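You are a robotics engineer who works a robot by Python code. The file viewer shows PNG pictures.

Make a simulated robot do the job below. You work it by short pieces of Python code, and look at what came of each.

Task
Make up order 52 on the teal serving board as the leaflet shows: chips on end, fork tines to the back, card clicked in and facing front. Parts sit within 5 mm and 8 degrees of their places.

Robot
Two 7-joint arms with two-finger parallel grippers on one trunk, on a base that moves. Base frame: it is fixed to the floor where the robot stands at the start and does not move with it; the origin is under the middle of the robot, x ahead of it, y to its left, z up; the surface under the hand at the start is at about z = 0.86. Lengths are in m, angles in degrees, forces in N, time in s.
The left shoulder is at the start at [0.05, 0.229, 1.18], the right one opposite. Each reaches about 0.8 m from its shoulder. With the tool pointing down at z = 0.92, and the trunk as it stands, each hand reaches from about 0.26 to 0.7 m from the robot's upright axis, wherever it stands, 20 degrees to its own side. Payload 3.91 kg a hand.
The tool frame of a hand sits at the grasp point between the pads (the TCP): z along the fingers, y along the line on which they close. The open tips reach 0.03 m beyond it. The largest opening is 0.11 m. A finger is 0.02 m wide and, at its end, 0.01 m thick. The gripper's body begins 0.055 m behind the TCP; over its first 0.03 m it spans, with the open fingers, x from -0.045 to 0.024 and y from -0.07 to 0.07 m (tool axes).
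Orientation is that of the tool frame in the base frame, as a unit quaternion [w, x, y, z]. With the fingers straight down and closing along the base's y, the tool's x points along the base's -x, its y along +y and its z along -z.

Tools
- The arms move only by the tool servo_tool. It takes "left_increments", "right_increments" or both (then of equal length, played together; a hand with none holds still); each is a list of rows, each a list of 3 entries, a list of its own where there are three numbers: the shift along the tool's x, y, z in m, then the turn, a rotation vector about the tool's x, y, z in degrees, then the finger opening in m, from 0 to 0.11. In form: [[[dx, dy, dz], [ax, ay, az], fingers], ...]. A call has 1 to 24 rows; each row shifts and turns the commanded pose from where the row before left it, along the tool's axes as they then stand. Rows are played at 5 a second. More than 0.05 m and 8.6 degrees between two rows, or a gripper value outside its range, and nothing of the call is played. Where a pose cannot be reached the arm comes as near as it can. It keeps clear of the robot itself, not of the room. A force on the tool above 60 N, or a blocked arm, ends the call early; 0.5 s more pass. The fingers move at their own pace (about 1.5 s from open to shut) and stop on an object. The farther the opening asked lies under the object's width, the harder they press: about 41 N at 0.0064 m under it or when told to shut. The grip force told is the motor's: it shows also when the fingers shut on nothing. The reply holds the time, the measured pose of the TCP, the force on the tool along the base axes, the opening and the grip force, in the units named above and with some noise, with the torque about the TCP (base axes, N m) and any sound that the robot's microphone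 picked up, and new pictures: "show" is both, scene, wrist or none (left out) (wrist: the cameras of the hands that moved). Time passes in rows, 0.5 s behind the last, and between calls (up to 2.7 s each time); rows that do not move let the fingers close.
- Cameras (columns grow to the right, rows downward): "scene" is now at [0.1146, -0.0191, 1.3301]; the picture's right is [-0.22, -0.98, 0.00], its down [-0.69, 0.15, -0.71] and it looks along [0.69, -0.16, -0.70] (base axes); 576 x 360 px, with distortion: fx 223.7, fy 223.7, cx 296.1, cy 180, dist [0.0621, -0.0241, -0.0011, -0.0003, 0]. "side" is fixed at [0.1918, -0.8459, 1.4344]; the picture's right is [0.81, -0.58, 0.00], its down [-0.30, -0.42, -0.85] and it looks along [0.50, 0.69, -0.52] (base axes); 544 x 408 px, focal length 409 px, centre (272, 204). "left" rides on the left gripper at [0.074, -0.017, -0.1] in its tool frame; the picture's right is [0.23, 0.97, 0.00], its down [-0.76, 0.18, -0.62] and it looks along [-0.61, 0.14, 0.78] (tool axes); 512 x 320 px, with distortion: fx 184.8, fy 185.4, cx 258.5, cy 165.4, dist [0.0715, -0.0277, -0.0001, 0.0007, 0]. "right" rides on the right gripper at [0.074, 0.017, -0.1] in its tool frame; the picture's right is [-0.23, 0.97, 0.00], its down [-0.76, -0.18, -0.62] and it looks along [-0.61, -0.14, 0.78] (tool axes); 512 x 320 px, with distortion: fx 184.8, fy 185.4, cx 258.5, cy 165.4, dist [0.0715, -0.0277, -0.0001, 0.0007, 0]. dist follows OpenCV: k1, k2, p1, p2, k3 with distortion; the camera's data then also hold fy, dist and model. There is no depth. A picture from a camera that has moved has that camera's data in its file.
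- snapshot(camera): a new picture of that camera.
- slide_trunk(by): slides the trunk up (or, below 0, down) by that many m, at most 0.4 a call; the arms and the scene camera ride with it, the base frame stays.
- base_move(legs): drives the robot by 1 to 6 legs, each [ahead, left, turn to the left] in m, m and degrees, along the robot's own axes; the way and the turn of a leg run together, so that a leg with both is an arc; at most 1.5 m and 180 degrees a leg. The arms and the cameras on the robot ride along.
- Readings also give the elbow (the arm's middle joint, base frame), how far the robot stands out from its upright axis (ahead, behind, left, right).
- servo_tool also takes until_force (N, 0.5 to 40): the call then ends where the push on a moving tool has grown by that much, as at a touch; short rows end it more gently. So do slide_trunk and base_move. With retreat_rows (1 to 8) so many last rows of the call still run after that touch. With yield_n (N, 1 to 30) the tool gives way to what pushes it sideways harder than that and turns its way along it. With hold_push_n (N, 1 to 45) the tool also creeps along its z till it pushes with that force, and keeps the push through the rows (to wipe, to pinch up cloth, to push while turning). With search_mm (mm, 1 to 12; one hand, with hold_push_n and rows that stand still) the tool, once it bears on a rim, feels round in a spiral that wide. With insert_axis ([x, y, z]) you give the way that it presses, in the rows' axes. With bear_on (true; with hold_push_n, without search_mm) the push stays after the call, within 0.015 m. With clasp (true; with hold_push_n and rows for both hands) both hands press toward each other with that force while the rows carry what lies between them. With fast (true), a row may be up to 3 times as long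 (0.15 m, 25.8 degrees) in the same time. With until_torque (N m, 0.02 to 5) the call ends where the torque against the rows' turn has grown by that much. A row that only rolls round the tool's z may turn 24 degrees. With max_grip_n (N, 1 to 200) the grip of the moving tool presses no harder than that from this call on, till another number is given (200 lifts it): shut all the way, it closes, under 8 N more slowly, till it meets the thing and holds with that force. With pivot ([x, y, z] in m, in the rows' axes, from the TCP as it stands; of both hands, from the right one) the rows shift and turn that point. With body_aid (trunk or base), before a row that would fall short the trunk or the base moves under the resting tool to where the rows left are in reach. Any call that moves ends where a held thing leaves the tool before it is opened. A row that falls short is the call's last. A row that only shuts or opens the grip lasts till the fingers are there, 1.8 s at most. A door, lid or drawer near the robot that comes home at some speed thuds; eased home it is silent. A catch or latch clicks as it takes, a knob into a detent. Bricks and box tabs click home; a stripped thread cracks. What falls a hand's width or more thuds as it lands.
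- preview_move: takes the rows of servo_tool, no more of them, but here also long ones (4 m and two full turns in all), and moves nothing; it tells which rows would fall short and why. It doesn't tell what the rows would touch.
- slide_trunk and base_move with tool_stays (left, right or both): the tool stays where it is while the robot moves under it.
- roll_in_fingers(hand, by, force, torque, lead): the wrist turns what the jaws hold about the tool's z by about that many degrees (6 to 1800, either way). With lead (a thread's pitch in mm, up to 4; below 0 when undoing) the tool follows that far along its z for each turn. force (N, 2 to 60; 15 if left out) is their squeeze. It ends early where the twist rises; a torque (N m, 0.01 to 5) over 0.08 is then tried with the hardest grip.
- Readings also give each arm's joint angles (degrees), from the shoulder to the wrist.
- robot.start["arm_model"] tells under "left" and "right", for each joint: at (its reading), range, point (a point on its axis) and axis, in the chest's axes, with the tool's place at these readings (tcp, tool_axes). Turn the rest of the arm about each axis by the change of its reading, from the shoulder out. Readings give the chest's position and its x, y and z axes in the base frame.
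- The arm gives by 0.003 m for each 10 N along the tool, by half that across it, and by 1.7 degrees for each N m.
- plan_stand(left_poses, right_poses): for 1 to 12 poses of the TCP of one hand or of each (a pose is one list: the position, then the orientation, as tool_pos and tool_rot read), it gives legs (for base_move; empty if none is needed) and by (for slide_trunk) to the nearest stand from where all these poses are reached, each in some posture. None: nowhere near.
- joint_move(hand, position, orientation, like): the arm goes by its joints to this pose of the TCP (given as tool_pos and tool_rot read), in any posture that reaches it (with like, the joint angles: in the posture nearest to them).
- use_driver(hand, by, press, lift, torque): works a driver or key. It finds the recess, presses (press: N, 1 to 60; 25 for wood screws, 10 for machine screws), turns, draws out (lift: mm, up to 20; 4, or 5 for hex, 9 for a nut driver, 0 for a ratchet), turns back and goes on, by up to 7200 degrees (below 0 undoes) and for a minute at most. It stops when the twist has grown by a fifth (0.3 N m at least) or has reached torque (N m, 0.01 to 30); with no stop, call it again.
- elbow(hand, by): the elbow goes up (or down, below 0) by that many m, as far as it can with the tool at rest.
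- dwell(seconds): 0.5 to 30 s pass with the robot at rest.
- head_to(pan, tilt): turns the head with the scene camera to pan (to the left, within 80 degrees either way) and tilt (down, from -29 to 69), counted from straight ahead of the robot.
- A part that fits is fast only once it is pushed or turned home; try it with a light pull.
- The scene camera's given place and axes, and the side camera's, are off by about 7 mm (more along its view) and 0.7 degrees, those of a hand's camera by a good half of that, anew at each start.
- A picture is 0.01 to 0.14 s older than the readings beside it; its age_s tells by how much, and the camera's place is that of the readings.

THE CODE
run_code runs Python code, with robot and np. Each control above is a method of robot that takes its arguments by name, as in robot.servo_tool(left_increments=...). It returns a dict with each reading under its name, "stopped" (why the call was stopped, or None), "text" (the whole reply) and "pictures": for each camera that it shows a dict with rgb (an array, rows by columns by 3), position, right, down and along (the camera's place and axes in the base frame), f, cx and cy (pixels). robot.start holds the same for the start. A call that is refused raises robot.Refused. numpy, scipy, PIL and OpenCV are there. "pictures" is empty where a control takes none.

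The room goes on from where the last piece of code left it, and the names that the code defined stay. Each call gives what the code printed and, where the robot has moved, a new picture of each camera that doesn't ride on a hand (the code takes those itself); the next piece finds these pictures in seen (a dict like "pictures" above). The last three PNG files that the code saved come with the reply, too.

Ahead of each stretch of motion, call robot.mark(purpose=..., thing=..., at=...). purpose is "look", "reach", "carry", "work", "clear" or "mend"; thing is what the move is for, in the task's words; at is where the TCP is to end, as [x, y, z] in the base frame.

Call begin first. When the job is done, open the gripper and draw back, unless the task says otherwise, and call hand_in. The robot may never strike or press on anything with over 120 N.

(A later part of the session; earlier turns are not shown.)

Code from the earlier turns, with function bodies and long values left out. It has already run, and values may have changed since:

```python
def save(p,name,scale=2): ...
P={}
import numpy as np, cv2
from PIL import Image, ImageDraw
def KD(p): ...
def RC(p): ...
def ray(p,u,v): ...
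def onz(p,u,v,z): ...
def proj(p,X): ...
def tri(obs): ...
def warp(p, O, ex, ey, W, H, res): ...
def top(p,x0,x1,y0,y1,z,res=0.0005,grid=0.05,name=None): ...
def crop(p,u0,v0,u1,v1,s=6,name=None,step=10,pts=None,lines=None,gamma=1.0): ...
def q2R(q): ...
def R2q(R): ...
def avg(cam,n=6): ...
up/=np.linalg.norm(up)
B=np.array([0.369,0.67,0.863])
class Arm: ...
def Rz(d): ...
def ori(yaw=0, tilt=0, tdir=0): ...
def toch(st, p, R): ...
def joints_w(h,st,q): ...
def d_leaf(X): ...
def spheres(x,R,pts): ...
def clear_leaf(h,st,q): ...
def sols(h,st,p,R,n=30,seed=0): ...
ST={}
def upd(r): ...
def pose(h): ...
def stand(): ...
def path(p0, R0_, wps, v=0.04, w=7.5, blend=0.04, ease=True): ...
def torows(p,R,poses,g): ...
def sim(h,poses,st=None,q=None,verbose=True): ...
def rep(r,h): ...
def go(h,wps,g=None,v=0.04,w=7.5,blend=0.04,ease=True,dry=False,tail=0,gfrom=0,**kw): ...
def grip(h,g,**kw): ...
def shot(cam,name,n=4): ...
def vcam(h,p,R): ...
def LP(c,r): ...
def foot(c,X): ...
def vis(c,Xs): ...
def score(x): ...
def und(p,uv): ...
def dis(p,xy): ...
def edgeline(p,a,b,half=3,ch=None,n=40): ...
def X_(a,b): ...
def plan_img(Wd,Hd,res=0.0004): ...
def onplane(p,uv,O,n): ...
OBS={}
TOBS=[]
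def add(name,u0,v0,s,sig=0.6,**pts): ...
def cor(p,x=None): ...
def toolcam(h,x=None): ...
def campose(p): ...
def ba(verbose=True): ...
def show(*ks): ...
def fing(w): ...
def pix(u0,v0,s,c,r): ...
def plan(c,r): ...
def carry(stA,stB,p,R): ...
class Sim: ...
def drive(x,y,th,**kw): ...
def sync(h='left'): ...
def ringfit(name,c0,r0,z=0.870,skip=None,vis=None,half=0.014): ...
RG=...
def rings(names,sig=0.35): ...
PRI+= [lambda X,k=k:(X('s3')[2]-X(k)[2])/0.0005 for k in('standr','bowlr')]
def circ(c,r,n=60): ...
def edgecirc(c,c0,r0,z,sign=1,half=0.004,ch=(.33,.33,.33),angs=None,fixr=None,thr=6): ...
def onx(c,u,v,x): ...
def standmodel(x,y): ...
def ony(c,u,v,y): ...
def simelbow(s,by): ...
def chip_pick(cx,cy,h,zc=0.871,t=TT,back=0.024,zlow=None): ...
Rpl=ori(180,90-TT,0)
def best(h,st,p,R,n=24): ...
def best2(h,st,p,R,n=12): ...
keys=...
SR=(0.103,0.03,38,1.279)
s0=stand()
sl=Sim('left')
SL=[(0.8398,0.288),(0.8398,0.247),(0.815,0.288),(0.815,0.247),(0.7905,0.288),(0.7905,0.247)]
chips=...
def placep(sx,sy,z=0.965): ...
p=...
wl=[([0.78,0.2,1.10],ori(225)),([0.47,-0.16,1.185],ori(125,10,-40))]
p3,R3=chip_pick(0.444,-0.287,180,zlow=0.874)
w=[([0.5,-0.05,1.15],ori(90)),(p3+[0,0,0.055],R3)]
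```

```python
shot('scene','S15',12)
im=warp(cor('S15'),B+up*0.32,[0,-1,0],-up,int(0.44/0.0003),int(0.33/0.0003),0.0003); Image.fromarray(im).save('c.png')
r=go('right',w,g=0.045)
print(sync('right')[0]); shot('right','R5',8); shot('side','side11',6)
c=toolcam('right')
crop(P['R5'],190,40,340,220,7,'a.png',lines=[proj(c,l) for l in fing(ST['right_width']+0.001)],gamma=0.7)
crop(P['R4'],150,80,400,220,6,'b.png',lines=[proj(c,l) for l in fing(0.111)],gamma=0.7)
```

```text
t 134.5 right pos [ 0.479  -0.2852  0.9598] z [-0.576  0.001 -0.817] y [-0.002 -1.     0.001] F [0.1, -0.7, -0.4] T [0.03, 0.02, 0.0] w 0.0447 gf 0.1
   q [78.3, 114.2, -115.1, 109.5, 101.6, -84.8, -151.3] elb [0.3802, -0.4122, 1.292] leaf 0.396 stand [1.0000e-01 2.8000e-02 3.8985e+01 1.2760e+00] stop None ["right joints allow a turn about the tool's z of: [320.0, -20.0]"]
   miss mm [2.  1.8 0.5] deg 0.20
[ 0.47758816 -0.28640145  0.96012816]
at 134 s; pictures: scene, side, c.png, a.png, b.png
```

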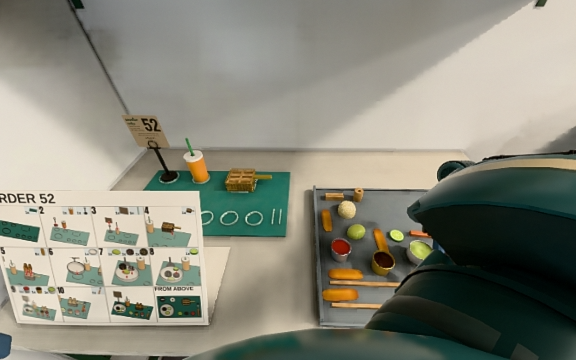

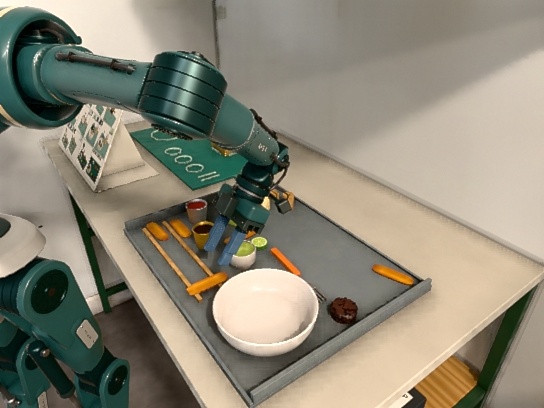

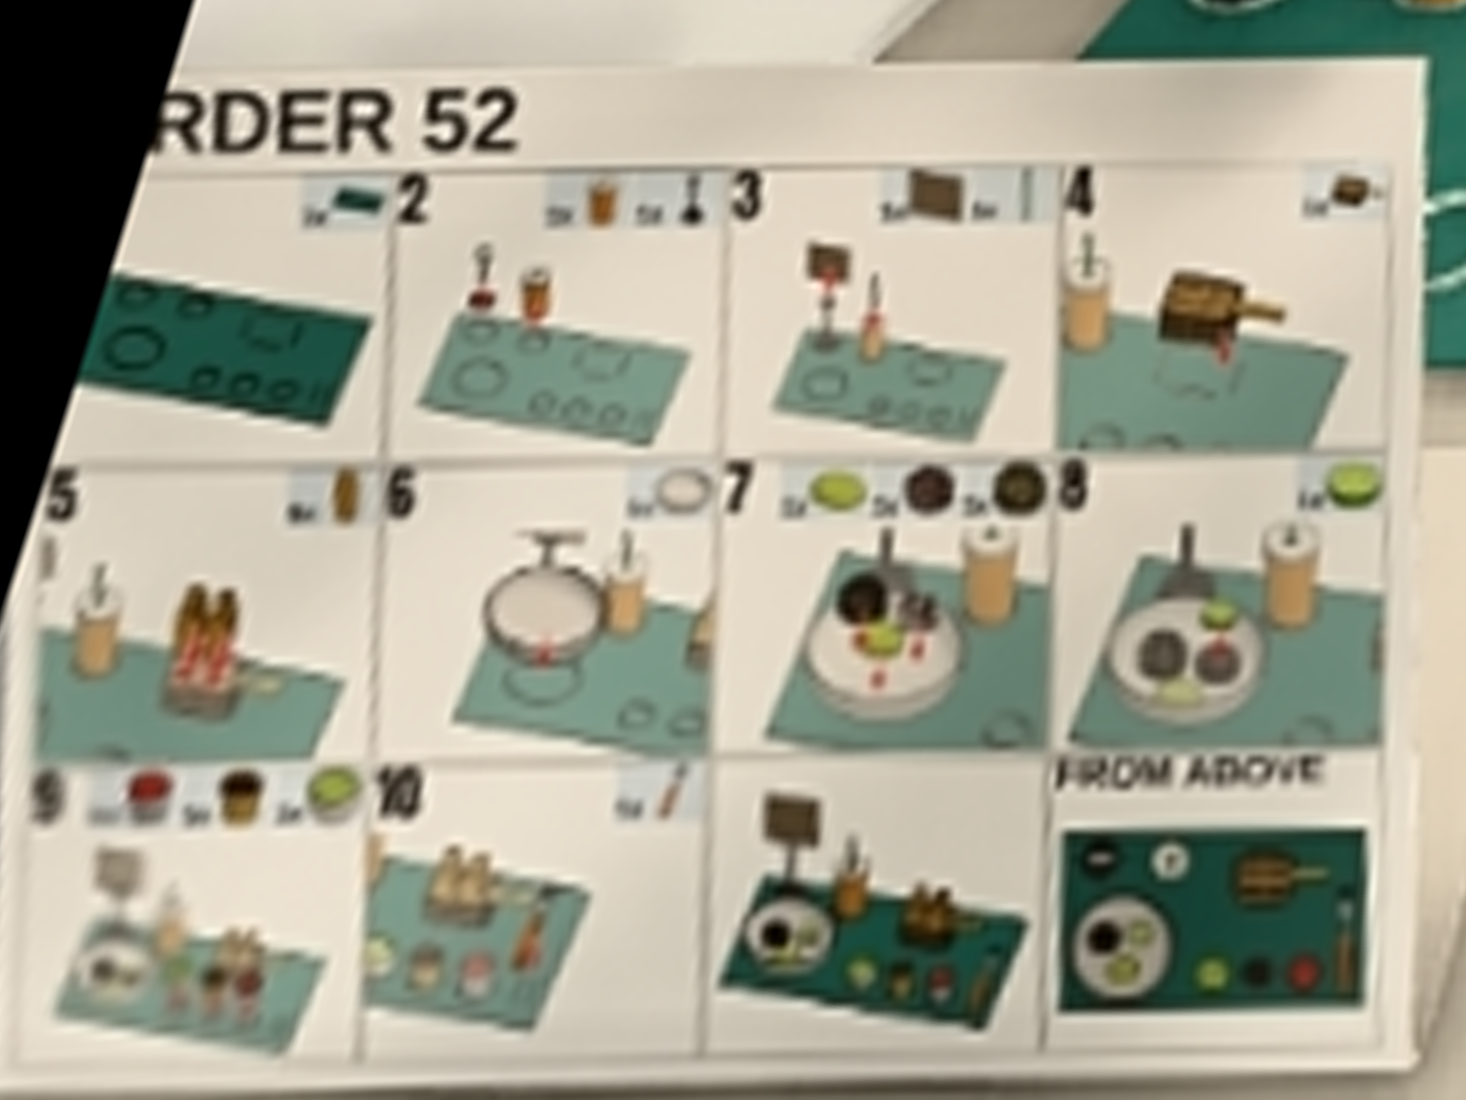

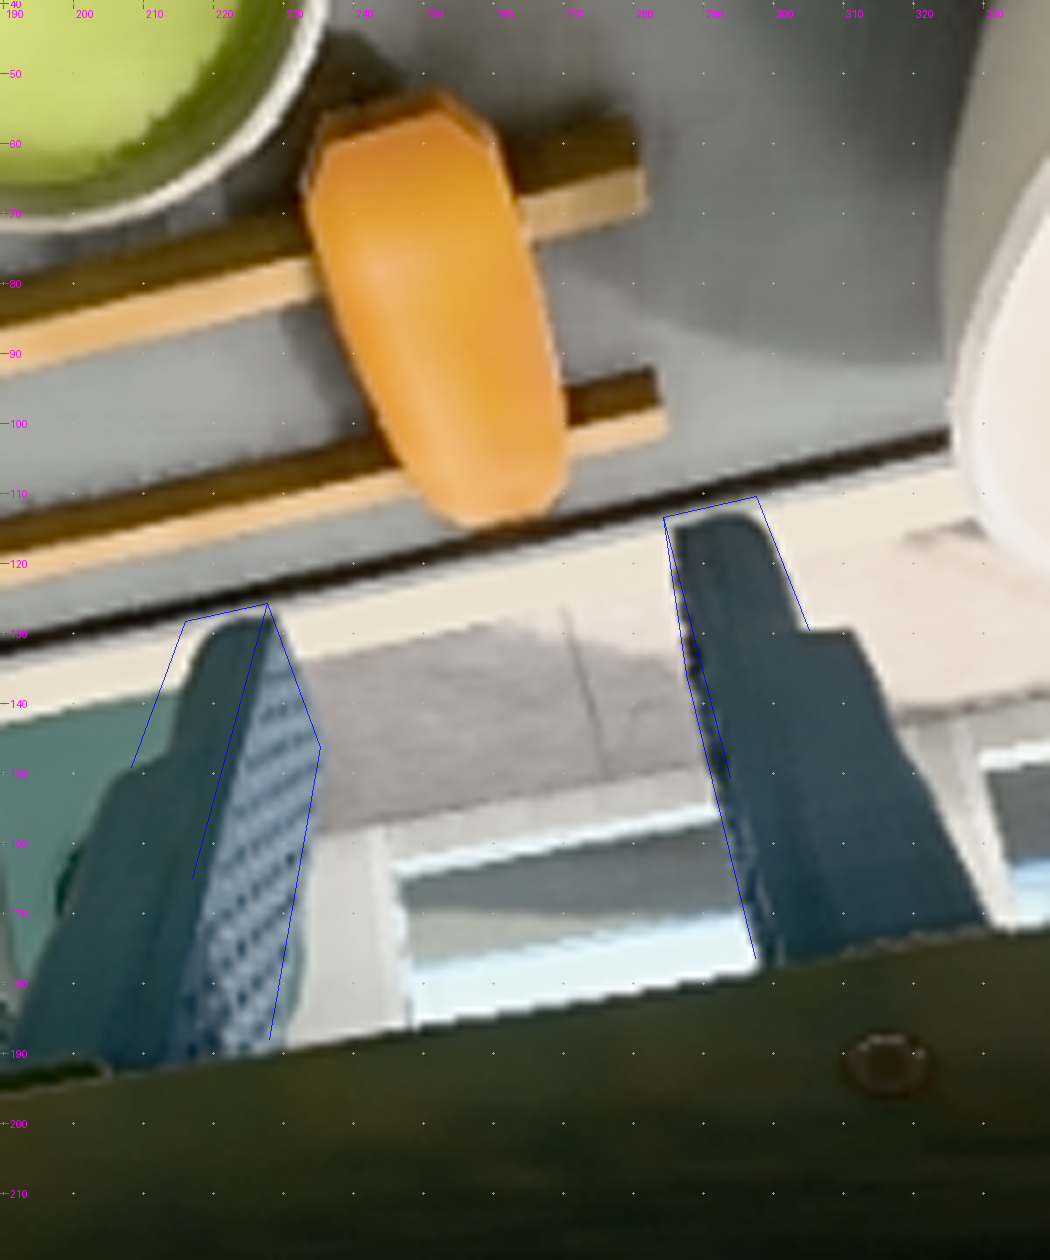

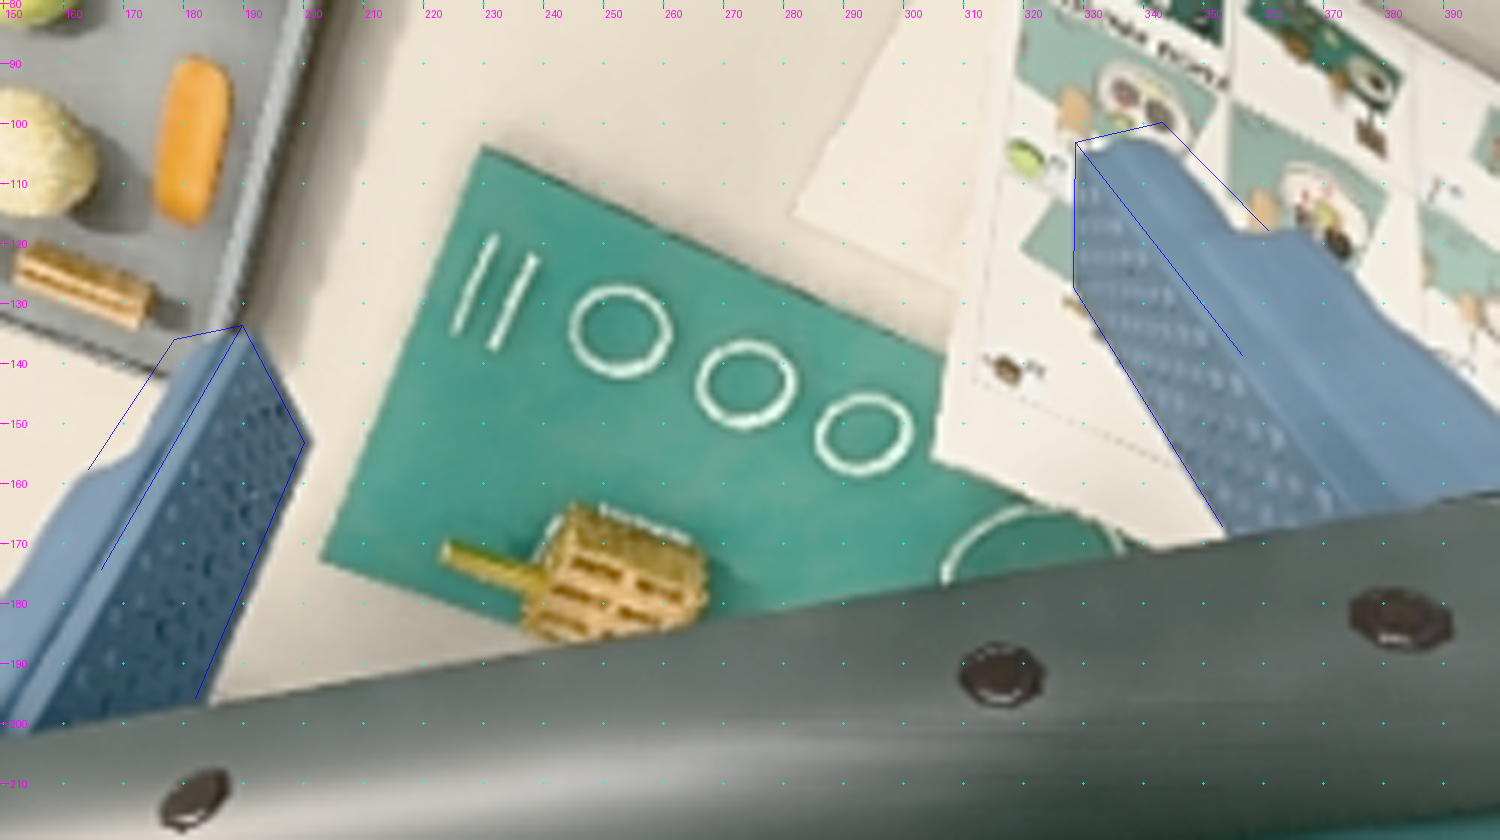

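```python
src=open('/workdir/b.py').read().replace("else (0.0007,0.1)","else (0.0012,0.15)")
open('/workdir/b.py','w').write(src); exec('def ba'+src.split('def ba')[1].split('def show')[0])
w5=0.0447/2+0.0005
TOBS+=[('right',[0.01,-w5,0.03],*pix(190,40,7,274,613),0.6),('right',[-0.01,-w5,0.03],*pix(190,40,7,322,752),0.8),('right',[0.01,w5,0.03],*pix(190,40,7,671,527),0.6),
 ('right',[0.01,-0.0555,0.03],*pix(150,80,6,248,333),0.6),('right',[-0.01,-0.0555,0.03],*pix(150,80,6,311,442),0.7),('right',[0.01,0.0555,0.03],*pix(150,80,6,1076,152),0.6),('right',[-0.01,0.0555,0.03],*pix(150,80,6,1076,297),0.8)]
add('R5',190,40,7,0.5,r1R=(666,421),r2R=(646,189))
add('R4',0,0,3,0.6,lime=(299,142),red=(527,178),brown=(382,53),fend=(243,126),r2L=(605,88),lTR=(918,470),lBR=(966,143),lbb=(846,347))
RG.update(s1=((0.656,0.353),0.025),s2=((0.656,0.2745),0.025),s3=((0.656,0.196),0.025),bowlr=((0.701,0.507),0.054),cupr=((9,9),0.03),standr=((9,9),0.03))
rings(['R4','S15','L8','L26'])
for k in [k for k in OBS if k[1] in('bFR','bBR','bBL')]: del OBS[k]
PRI[:]=[lambda X,k=k:(X('s3')[2]-X(k)[2])/0.0005 for k in('s1','s2','cupr','standr','bowlr')]+[lambda X,k=k:(X('r1L')[2]-X(k)[2])/0.0005 for k in('r1R','r2L','r2R')]
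ba(); show('r1L','r1R','r2L','r2R','s1','s2','s3','bowlr','cupr','standr','lime','red','brown','green','fend')
c=cor('R5'); print(campose('R5')[0])
for nm,u,x in (('rail2 top edge',(580,188),0.4652),('rail2 bottom',(580,130),0.4652),('rail1 top',(610,415),0.4148),('rail1 bottom',(610,378),0.4148)): print(nm,onx(c,*pix(190,40,7,*u),x).round(4))
top(c,0.39,0.5,-0.33,-0.25,0.878,res=0.00015,grid=0.01,name='a.png')
top(cor('L4'),0.39,0.5,-0.33,-0.25,0.878,res=0.00015,grid=0.01,name='b.png')
crop(P['R5'],225,45,280,120,14,'c.png',gamma=0.8)
```

```text
R4 s1 [0.6564 0.3554] 0.0251 60 0.3
R4 s2 [0.6562 0.2768] 0.0252 60 0.4
R4 s3 [0.6562 0.1983] 0.025 60 0.3
S15 s2 [0.6568 0.2749] 0.0252 60 0.5
S15 s3 [0.6569 0.1963] 0.0251 60 0.5
L8 bowlr [0.6991 0.5079] 0.0547 60 0.3
L26 s1 [0.6538 0.3533] 0.0252 60 0.2
L26 s2 [0.654  0.2746] 0.0253 48 0.2
scene [ 2.1  5.3 -2.7] [-0.69  0.54 -0.03]
side [-2.   6.3 -1. ] [ 0.16 -0.22 -0.16]
left [-1.9 -1.2  0.1] [ 0.26  0.26 -0.16]
right [-0.1  4.4 -4.5] [ 0.6  -0.05  0.12]
L1 rms 0.40 [] [-0.2 -0.1 -0.5]; L2 rms 0.50 [] [ 1.   0.  -0.1]; L20 rms 0.21 [] [-0.3 -1.3 -0.3]; L26 rms 0.04 [] [-0.2 -0.2  0. ]; L3 rms 0.22 [] [ 0.7  0.4 -0.1]; L4 rms 0.59 [] [-0.2  0.5  0.1]; L5 rms 0.64 [] [ 0.8  0.8 -0.6]; L7 rms 0.12 [] [ 0.3 -0.2  0.1]; L8 rms 0.03 [] [-0.1 -0.2 -0. ]; R1 rms 0.24 [] [ 0.4  0.2 -0.1]; R3 rms 0.47 [] [ 0.1  0.3 -0.1]; R4 rms 0.41 [] [-0.7 -0.1 -0.7]; R5 rms 0.18 [] [-0.7 -2.1 -0.7]; S15 rms 0.05 [] [-0.  -0.1  0. ]; S2 rms 0.47 [] [-0.1 -0.1 -0.3]; S5 rms 0.05 [] [-0.1 -0.1  0.1]; leaf rms 0.42 [] [ 0.2  0.5 -0. ]; left rms 0.37 [] [-0.  -0.2  0.4]; right rms 0.45 [] [ 0.5  0.6 -0. ]; scene rms 0.35 [] [ 0.1 -0.1  0.2]; side rms 0.37 [] [-0.  0. -0.]; side2 rms 0.25 [] [-0. -0.  0.]; tool [[0.1, -0.0], [-0.2, -0.1], [0.1, -0.2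], [-0.3, -0.2], [0.1, 0.3], [-0.5, 0.5], [0.0, -0.1], [0.6, 0.3], [-0.5, 0.0], [0.3, -0.2], [-0.0, 0.8], [0.1, 0.1], [-0.3, -0.2]]
r1L [0.4102, -0.0246, 0.8746]; r1R [0.41, -0.3146, 0.8744]; r2L [0.4604, -0.0241, 0.8745]; r2R [0.4599, -0.3142, 0.8747]; s1 [0.6551, 0.3522, 0.8724]; s2 [0.6552, 0.274, 0.8725]; s3 [0.6554, 0.196, 0.8725]; bowlr [0.7007, 0.5069, 0.8724]; cupr [0.845, 0.4274, 0.8724]; standr [0.8477, 0.5473, 0.8725]; lime [0.6018, -0.2295, 0.8749]; red [0.5352, -0.0568, 0.9113]; brown [0.5033, -0.1574, 0.9116]; green [0.536, -0.2615, 0.9045]; fend [0.6118, -0.2689, 0.8751]
[ 0.47758816 -0.28640145  0.96012816]
rail2 top edge [ 0.4652 -0.3064  0.8806]
rail2 bottom [ 0.4652 -0.3076  0.8724]
rail1 top [ 0.4148 -0.3059  0.8774]
rail1 bottom [ 0.4148 -0.307   0.8708]
at 134 s; pictures: a.png, b.png, c.png
```

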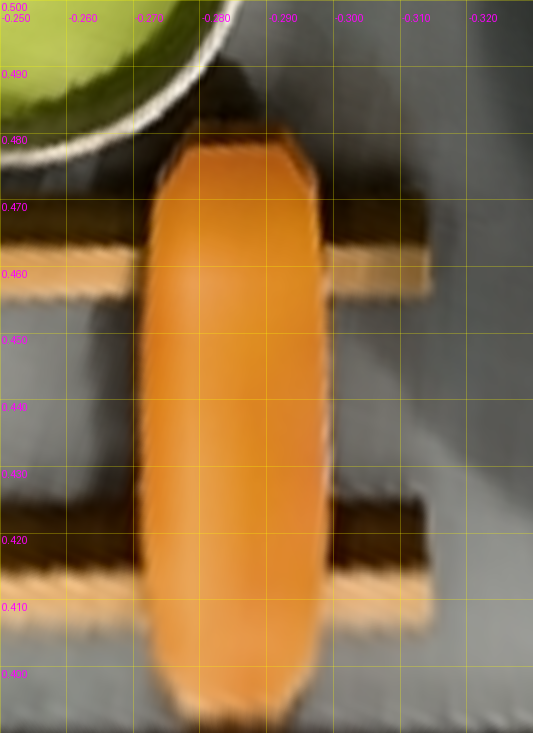

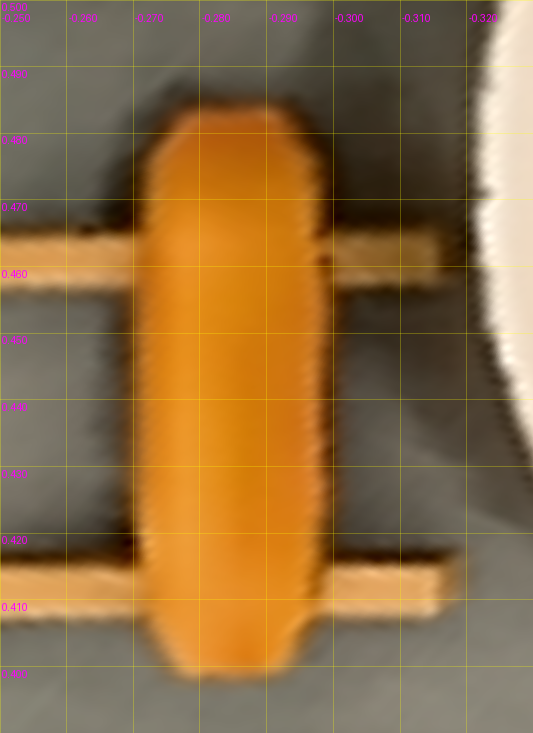

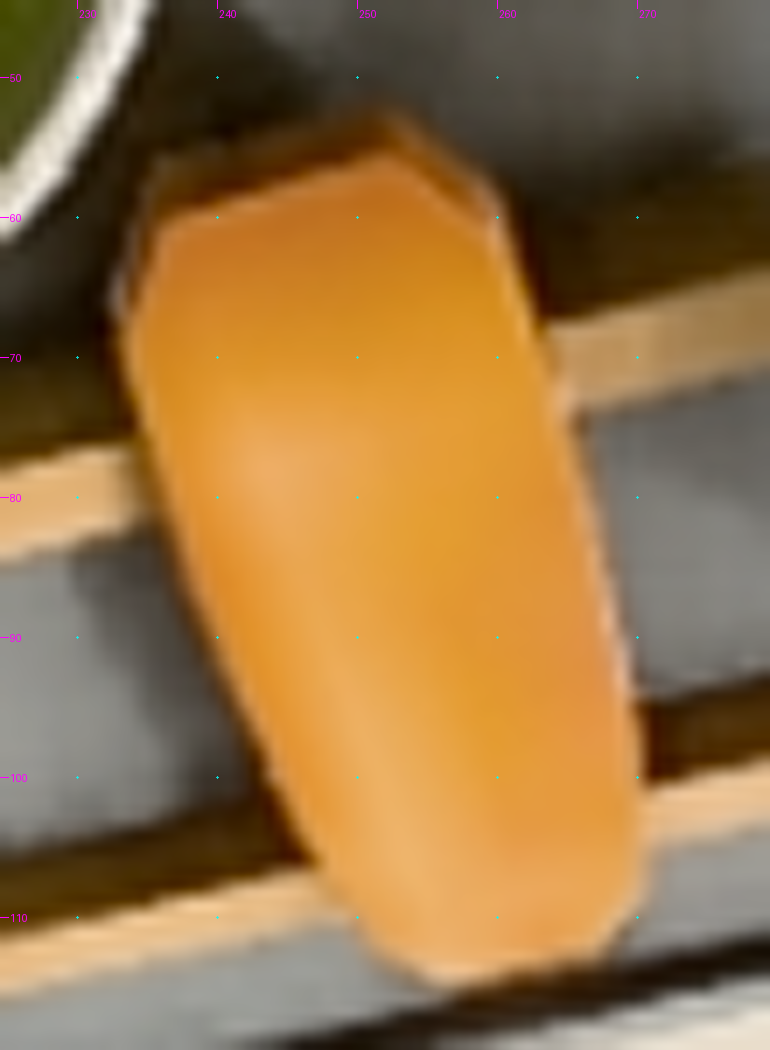

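```python
sync('right')
R3=ori(180,35,180); t=np.array([0.4678,-0.2857,0.8748])-R3@[0.01,0,0.03]
robot.mark(purpose="reach", thing="chip on the rails", at=t.tolist())
r=go('right',[(t+[0.002,0,0.02],R3)],g=0.038,v=0.02)
print(sync('right')[0]); shot('right','R6',8)
c=cor('R6'); p,R=campose('R6'); print('corner',p+R@[0.01,0,0.03])
top(c,0.39,0.5,-0.33,-0.25,0.877,res=0.00015,grid=0.01,name='a.png')
crop(P['R6'],190,60,340,200,7,'b.png',gamma=0.7)
```

```text
t 135.8 right pos [ 0.4796 -0.2841  0.9253] z [-0.571  0.003 -0.821] y [-0.003 -1.    -0.001] F [1.2, -0.4, -0.6] T [-0.02, 0.0, -0.01] w 0.0379 gf 0.0
   q [79.0, 109.8, -122.1, 106.0, 101.4, -77.8, -152.2] elb [0.4018, -0.4045, 1.2853] leaf 0.395 stand [1.0000e-01 3.0000e-02 3.8985e+01 1.2760e+00] stop None ["right joints allow a turn about the tool's z of: [320.0, -20.0]"]
   miss mm [0.8 1.6 0.2] deg 0.25
[ 0.47802743 -0.28504445  0.92370594]
corner [ 0.46909533 -0.28504483  0.89337085]
at 136 s; pictures: scene, side, a.png, b.png
```

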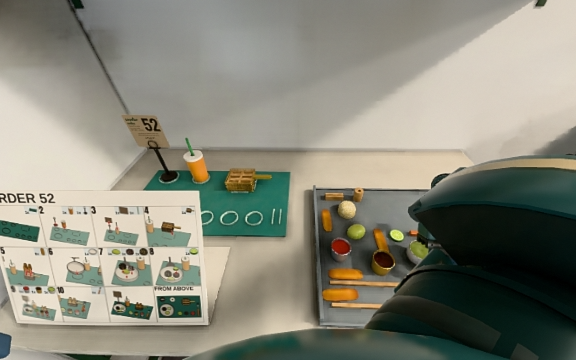

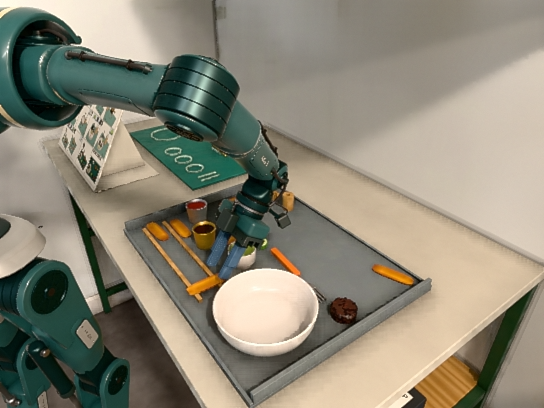

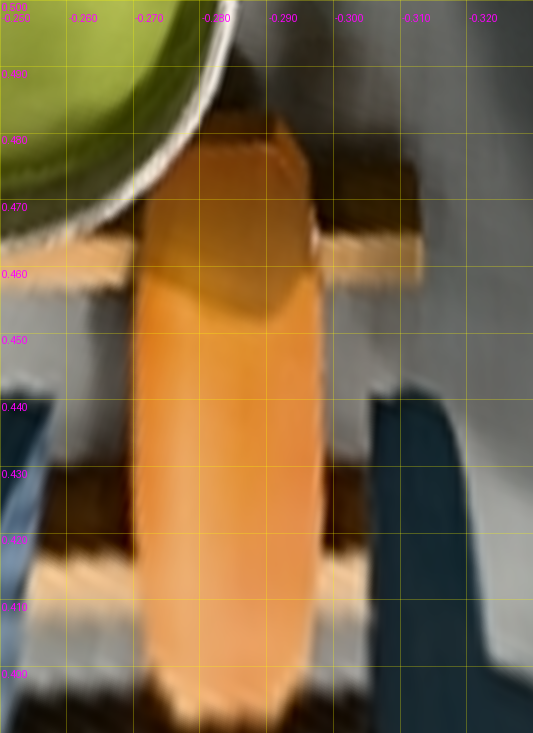

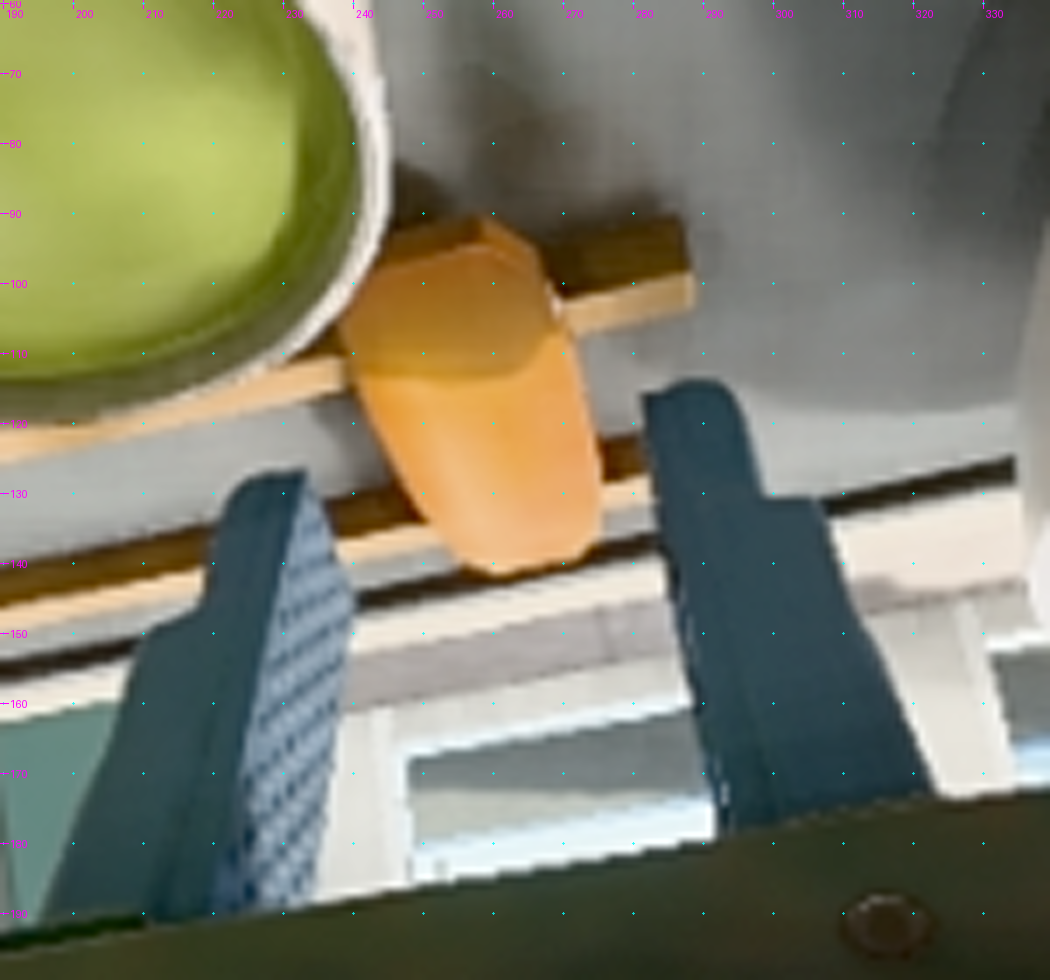

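```python
sync('right')
t=np.array([0.4662,-0.2845,0.8722])-R3@[0.01,0,0.03]
r=go('right',[(t,R3)],g=0.038,v=0.006,until_force=2.5)
r=grip('right',0.0,max_grip_n=15)
print(sync('right')[0]); shot('right','R7',8)
crop(P['R7'],190,80,340,200,7,'b.png',gamma=0.7)
```

```text
t 137.6 right pos [ 0.4783 -0.2852  0.9044] z [-0.571 -0.    -0.821] y [ 0. -1.  0.] F [0.1, 0.4, 0.3] T [0.01, 0.05, 0.01] w 0.0379 gf 0.0
   q [78.4, 106.9, -125.8, 103.6, 102.2, -73.3, -153.2] elb [0.4138, -0.3968, 1.2805] leaf 0.395 stand [1.0000e-01 3.0000e-02 3.8985e+01 1.2760e+00] stop stopped in row 5 (right hand): the force on the tool changed by as much as was asked; the commanded pose now lies on the row's line, as far along as the tool got ["right joints allow a turn about the tool's z of: [320.0, -20.0]", "stopped in row 5 (right hand): the force on the tool changed by as much as was asked; the commanded pose now lies on the row's line, as far along as the tool got"]
   miss mm [ 3.1 -0.7  1.9] deg 0.20
t 139.9 right pos [ 0.4783 -0.2852  0.9045] z [-0.571 -0.    -0.821] y [ 0. -1.  0.] F [0.2, -1.0, -0.3] T [0.02, -0.02, 0.0] w 0.0003 gf 14.3
   q [78.4, 106.9, -125.8, 103.6, 102.2, -73.3, -153.2] elb [0.4138, -0.3968, 1.2805] leaf 0.395 stand [1.0000e-01 3.0000e-02 3.8985e+01 1.2760e+00] stop None ["right joints allow a turn about the tool's z of: [320.0, -20.0]", 'heard: thud']
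[ 0.47651741 -0.28731555  0.90345265]
at 140 s; pictures: scene, side, b.png
```

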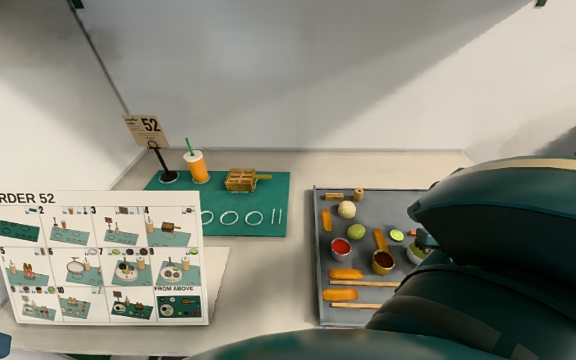

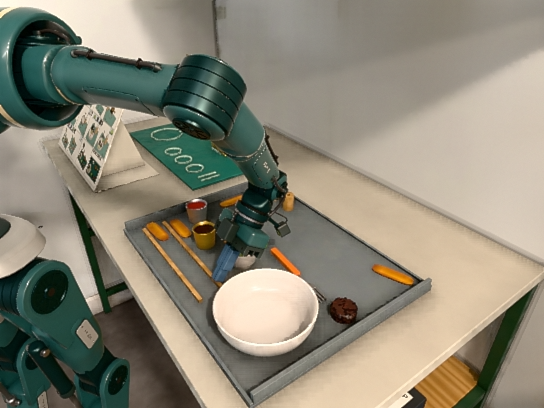

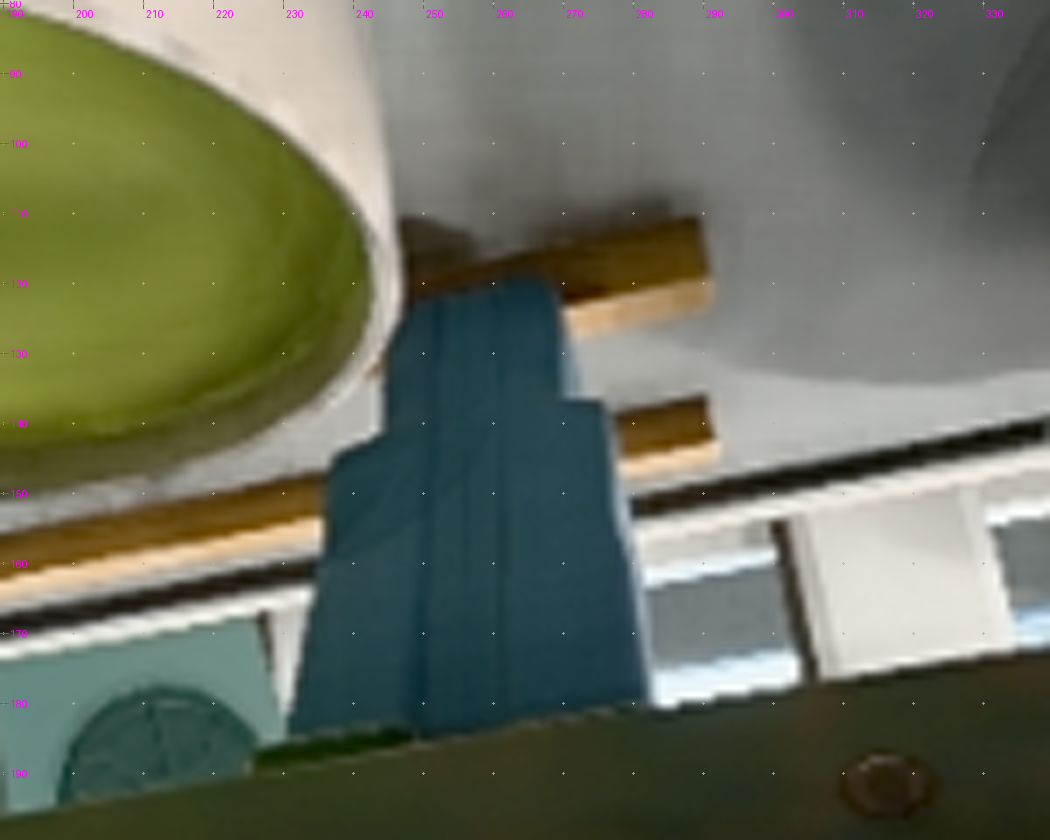

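```python
shot('side','side12',8); shot('scene','S16',6); shot('left','L36',6)
crop(P['side12'],0,180,300,408,5,'a.png',gamma=0.6,step=20)
crop(P['R7'],0,0,512,260,3,'b.png',gamma=0.7,step=20)
crop(P['L36'],0,0,512,260,3,'c.png',gamma=0.7,step=20)
```

```text
at 140 s; pictures: a.png, b.png, c.png
```

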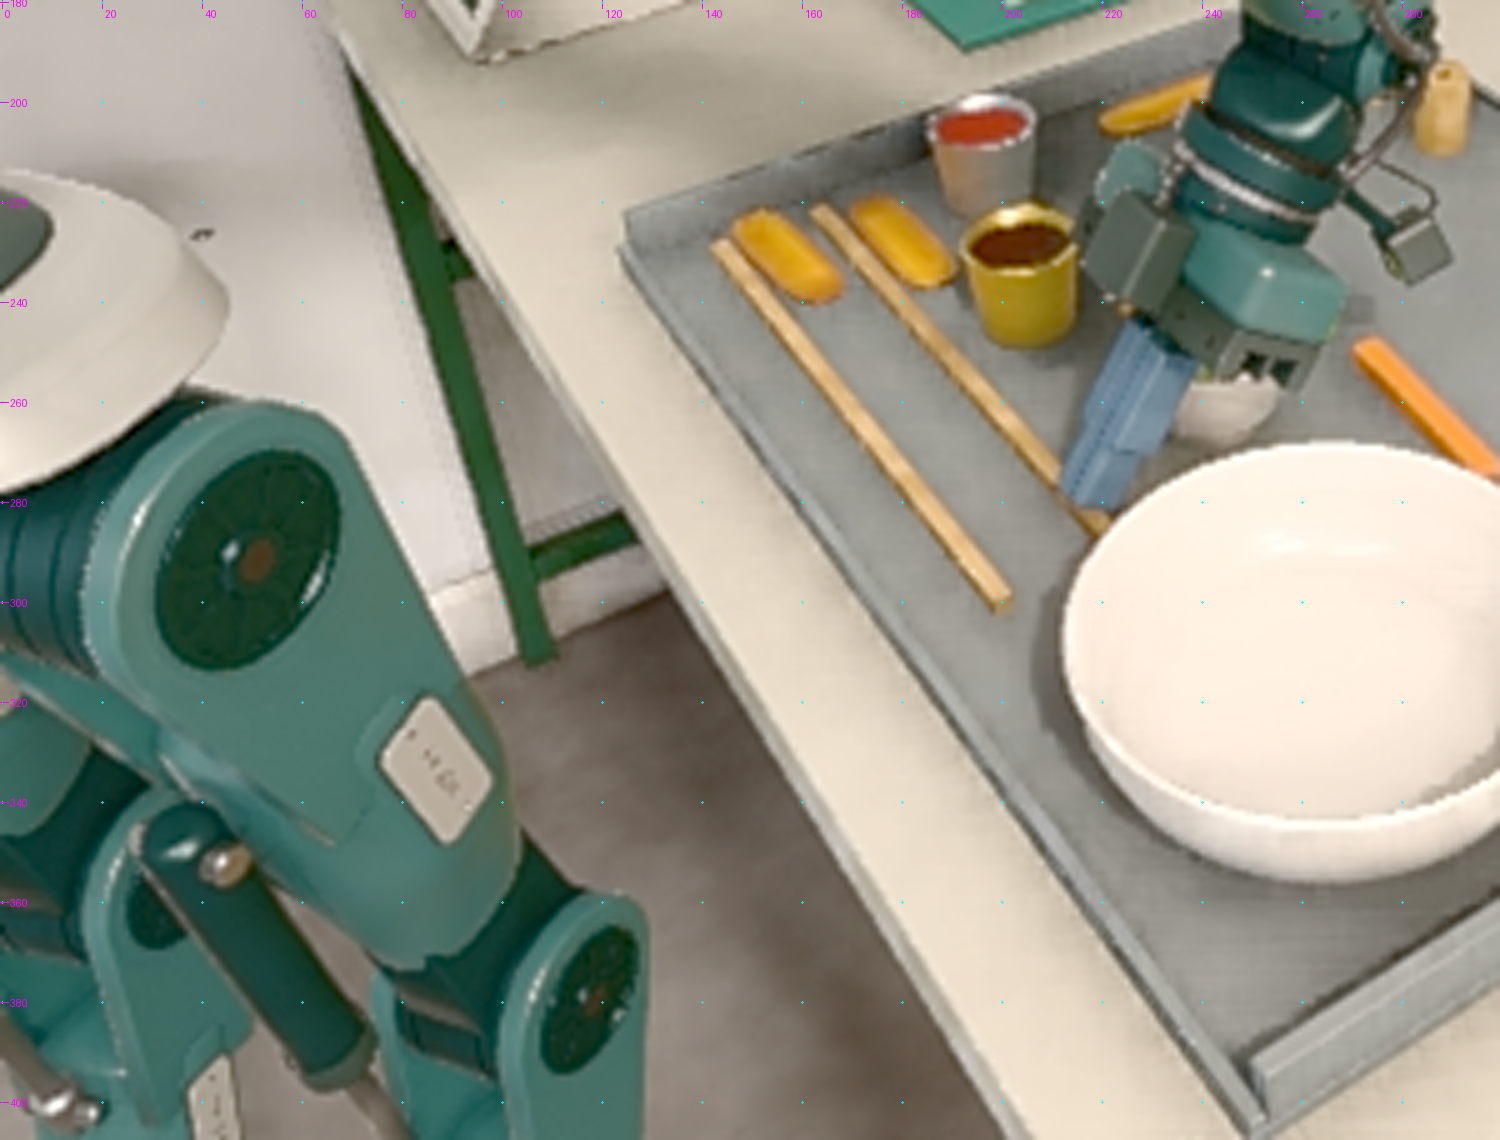

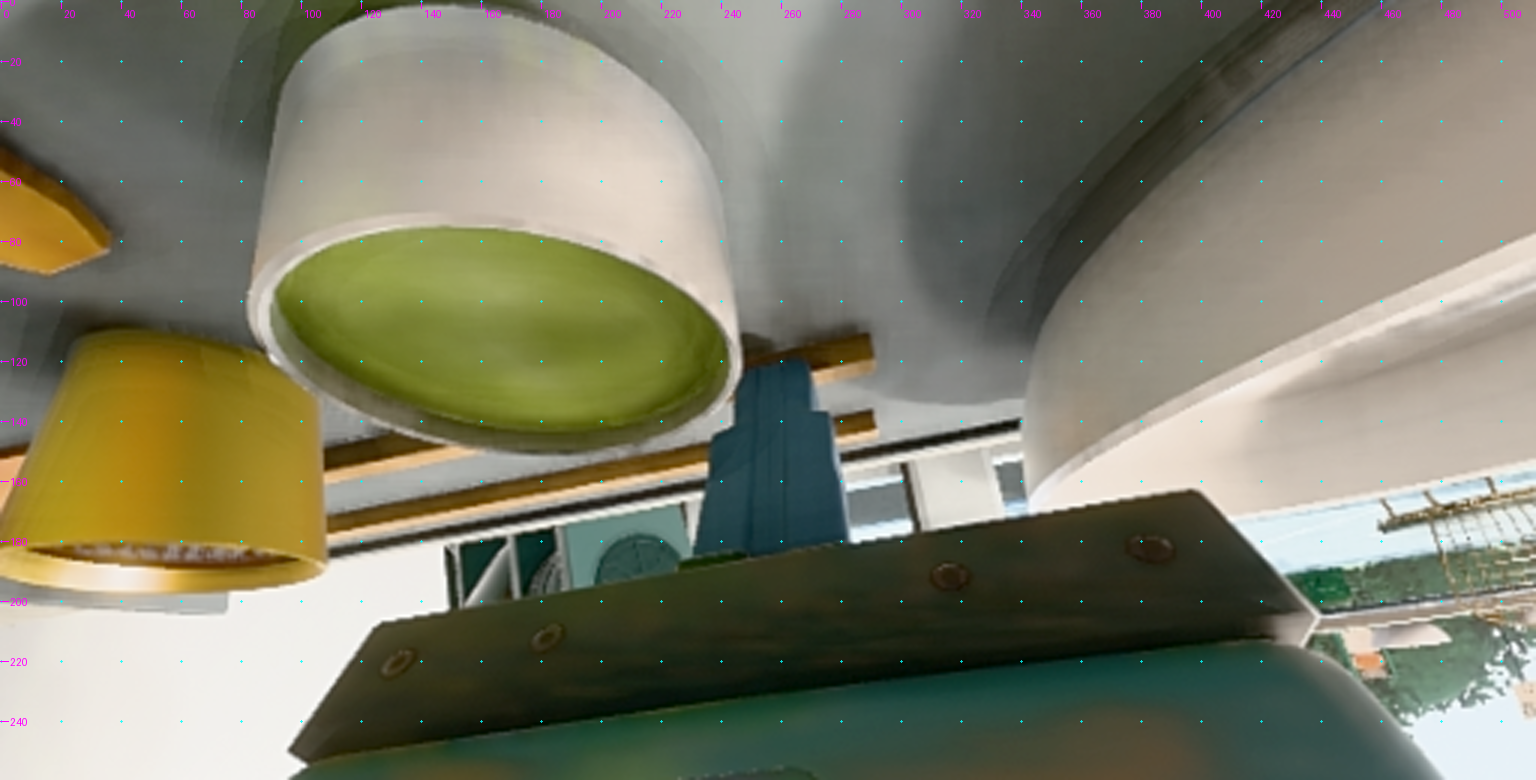

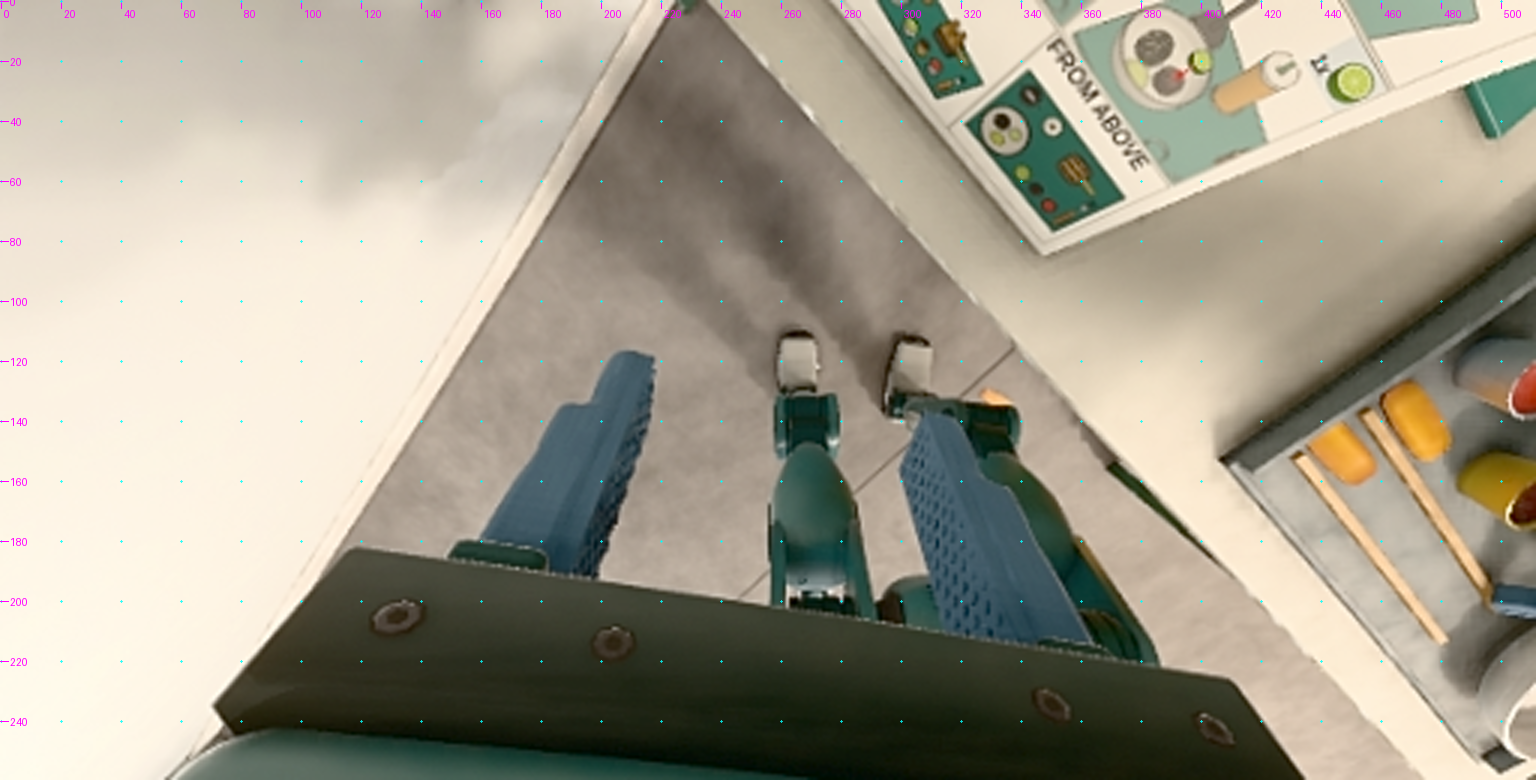

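```python
print('floor chip',onz(cor('L36'),*pix(0,0,3,993,396),0.004),'feet',[onz(cor('L36'),*pix(0,0,3,*u),0.03).round(3) for u in ((797,333),(912,338),(890,415))])
crop(P['L36'],290,110,360,160,14,'a.png',gamma=0.8)
ims=[top(cor(n),0.52,0.70,-0.23,0.01,0.870,res=0.0003,grid=0.01) for n in ('R4','L31','L24','L1')]
W,H=ims[0].size; M=Image.new('RGB',(2*W,2*H))
for i,im in enumerate(ims): M.paste(im,((i%2)*W,(i//2)*H))
M.save('b.png')
TT=10; Rpl=ori(180,90-TT,0)
def chip_pick(cx,cy,h,t=TT,zlow=0.8675,back=0.003):
    R=ori(h,t,h); hd=np.array([np.cos(np.radians(h)),np.sin(np.radians(h)),0])
    mid=np.array([cx,cy,zlow+0.01*np.sin(np.radians(t))])-hd*back
    return mid-R@[0,0,0.03],R
def placep(sx,sy,z=0.936): return np.array([sx-0.028,sy,z])
sync('right')
for by in (0.03,0.12):
  s=Sim('right'); s.go('up',[([0.5,-0.26,1.0],ori(180,20,180))]); s.drive((0.1,by,39,1.277))
  for (nm,cp),sl_ in zip([('c4',(0.58,-0.18,180)),('c5',(0.652,-0.034,180)),('rail',(0.436,-0.15,180)),('rail',(0.436,-0.15,180))],[SL[0],SL[1],SL[4],SL[5]]):
    p,R=chip_pick(*cp)
    s.go(nm,[(p+[0,0,0.1],R),(p,R)])
    s.go('   place',[(p+[0,0,0.1],R),(placep(*sl_,1.0)+[-0.01,-0.02,0],Rpl),(placep(*sl_),Rpl),(placep(*sl_)+[-0.04,0,0.05],Rpl)])
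```

```text
floor chip [ 0.29517895 -0.25407631  0.004     ] feet [array([0.096, 0.199, 0.03 ]), array([0.258, 0.001, 0.03 ]), array([ 0.105, -0.097,  0.03 ])]
up             sim n 4 err 0.0001 marg 21 leaf 0.395 q [  80.  122. -105.  122.   94.  -83. -143.] elbow [ 0.34  -0.422  1.296]
drive (0.1, 0.03, 39, 1.277) tcp [ 0.5   -0.26   1.001] leaf 0.395
c4             sim n 7 err 0.0000 marg 23 leaf 0.352 q [  78.   95. -117.  107.   87.  -59. -130.] elbow [ 0.471 -0.364  1.27 ]
   place       sim n 20 err 0.0002 marg 23 leaf 0.041 q [  71.   11. -111.   52.    5.  -79.  -61.] elbow [0.534 0.034 1.172]
c5             sim n 16 err 0.0001 marg 33 leaf 0.034 q [  70.   69. -100.   90.   92.  -67. -121.] elbow [ 0.555 -0.259  1.23 ]
   place       sim n 20 err 0.0001 marg 32 leaf 0.062 q [  71.   20. -109.   64.    1.  -83.  -60.] elbow [ 0.556 -0.009  1.173]
rail           sim n 17 err 0.0129 marg 1 leaf 0.032 q [  97.  105. -146.  134.   62.  -61. -105.] elbow [ 0.42  -0.394  1.252]
   place       sim n 21 err 0.0153 marg 1 leaf 0.001 q [  83.    4. -138.   63.   28.  -85.  -45.] elbow [0.526 0.071 1.227]
rail           sim n 17 err 0.0168 marg 1 leaf -0.018 q [  97.  105. -146.  134.   62.  -61. -105.] elbow [ 0.42  -0.394  1.252]
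   place       sim n 20 err 0.0153 marg 1 leaf 0.019 q [  85.   11. -137.   74.   25.  -89.  -42.] elbow [0.548 0.041 1.238]
up             sim n 4 err 0.0001 marg 21 leaf 0.395 q [  80.  122. -105.  122.   94.  -83. -143.] elbow [ 0.34  -0.422  1.296]
drive (0.1, 0.12, 39, 1.277) tcp [ 0.5   -0.17   1.001] leaf 0.327
c4             sim n 7 err 0.0000 marg 24 leaf 0.327 q [  82.  105. -121.  101.   91.  -59. -147.] elbow [ 0.424 -0.303  1.276]
   place       sim n 20 err 0.0001 marg 21 leaf 0.049 q [  72.   29. -112.   76.   -0.  -86.  -58.] elbow [0.573 0.037 1.184]
c5             sim n 16 err 0.0000 marg 29 leaf 0.034 q [  76.   80. -110.   92.   95.  -63. -132.] elbow [ 0.526 -0.219  1.253]
   place       sim n 20 err 0.0001 marg 28 leaf 0.063 q [  71.   36. -111.   83.   -4.  -87.  -57.] elbow [ 0.579 -0.003  1.186]
rail           sim n 17 err 0.0064 marg 1 leaf 0.032 q [  81.  120. -132.  129.   68.  -56. -128.] elbow [ 0.345 -0.331  1.287]
   place       sim n 21 err 0.0116 marg 1 leaf 0.004 q [  83.   22. -131.   84.   14.  -94.  -44.] elbow [0.572 0.076 1.229]
rail           sim n 17 err 0.0171 marg 1 leaf -0.018 q [ 107.  137. -140.  129.   61.  -77. -139.] elbow [ 0.263 -0.327  1.2  ]
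   place       sim n 20 err 0.0108 marg 1 leaf 0.019 q [  86.   27. -136.   92.   13.  -95.  -40.] elbow [0.582 0.051 1.242]
at 140 s; pictures: a.png, b.png
```

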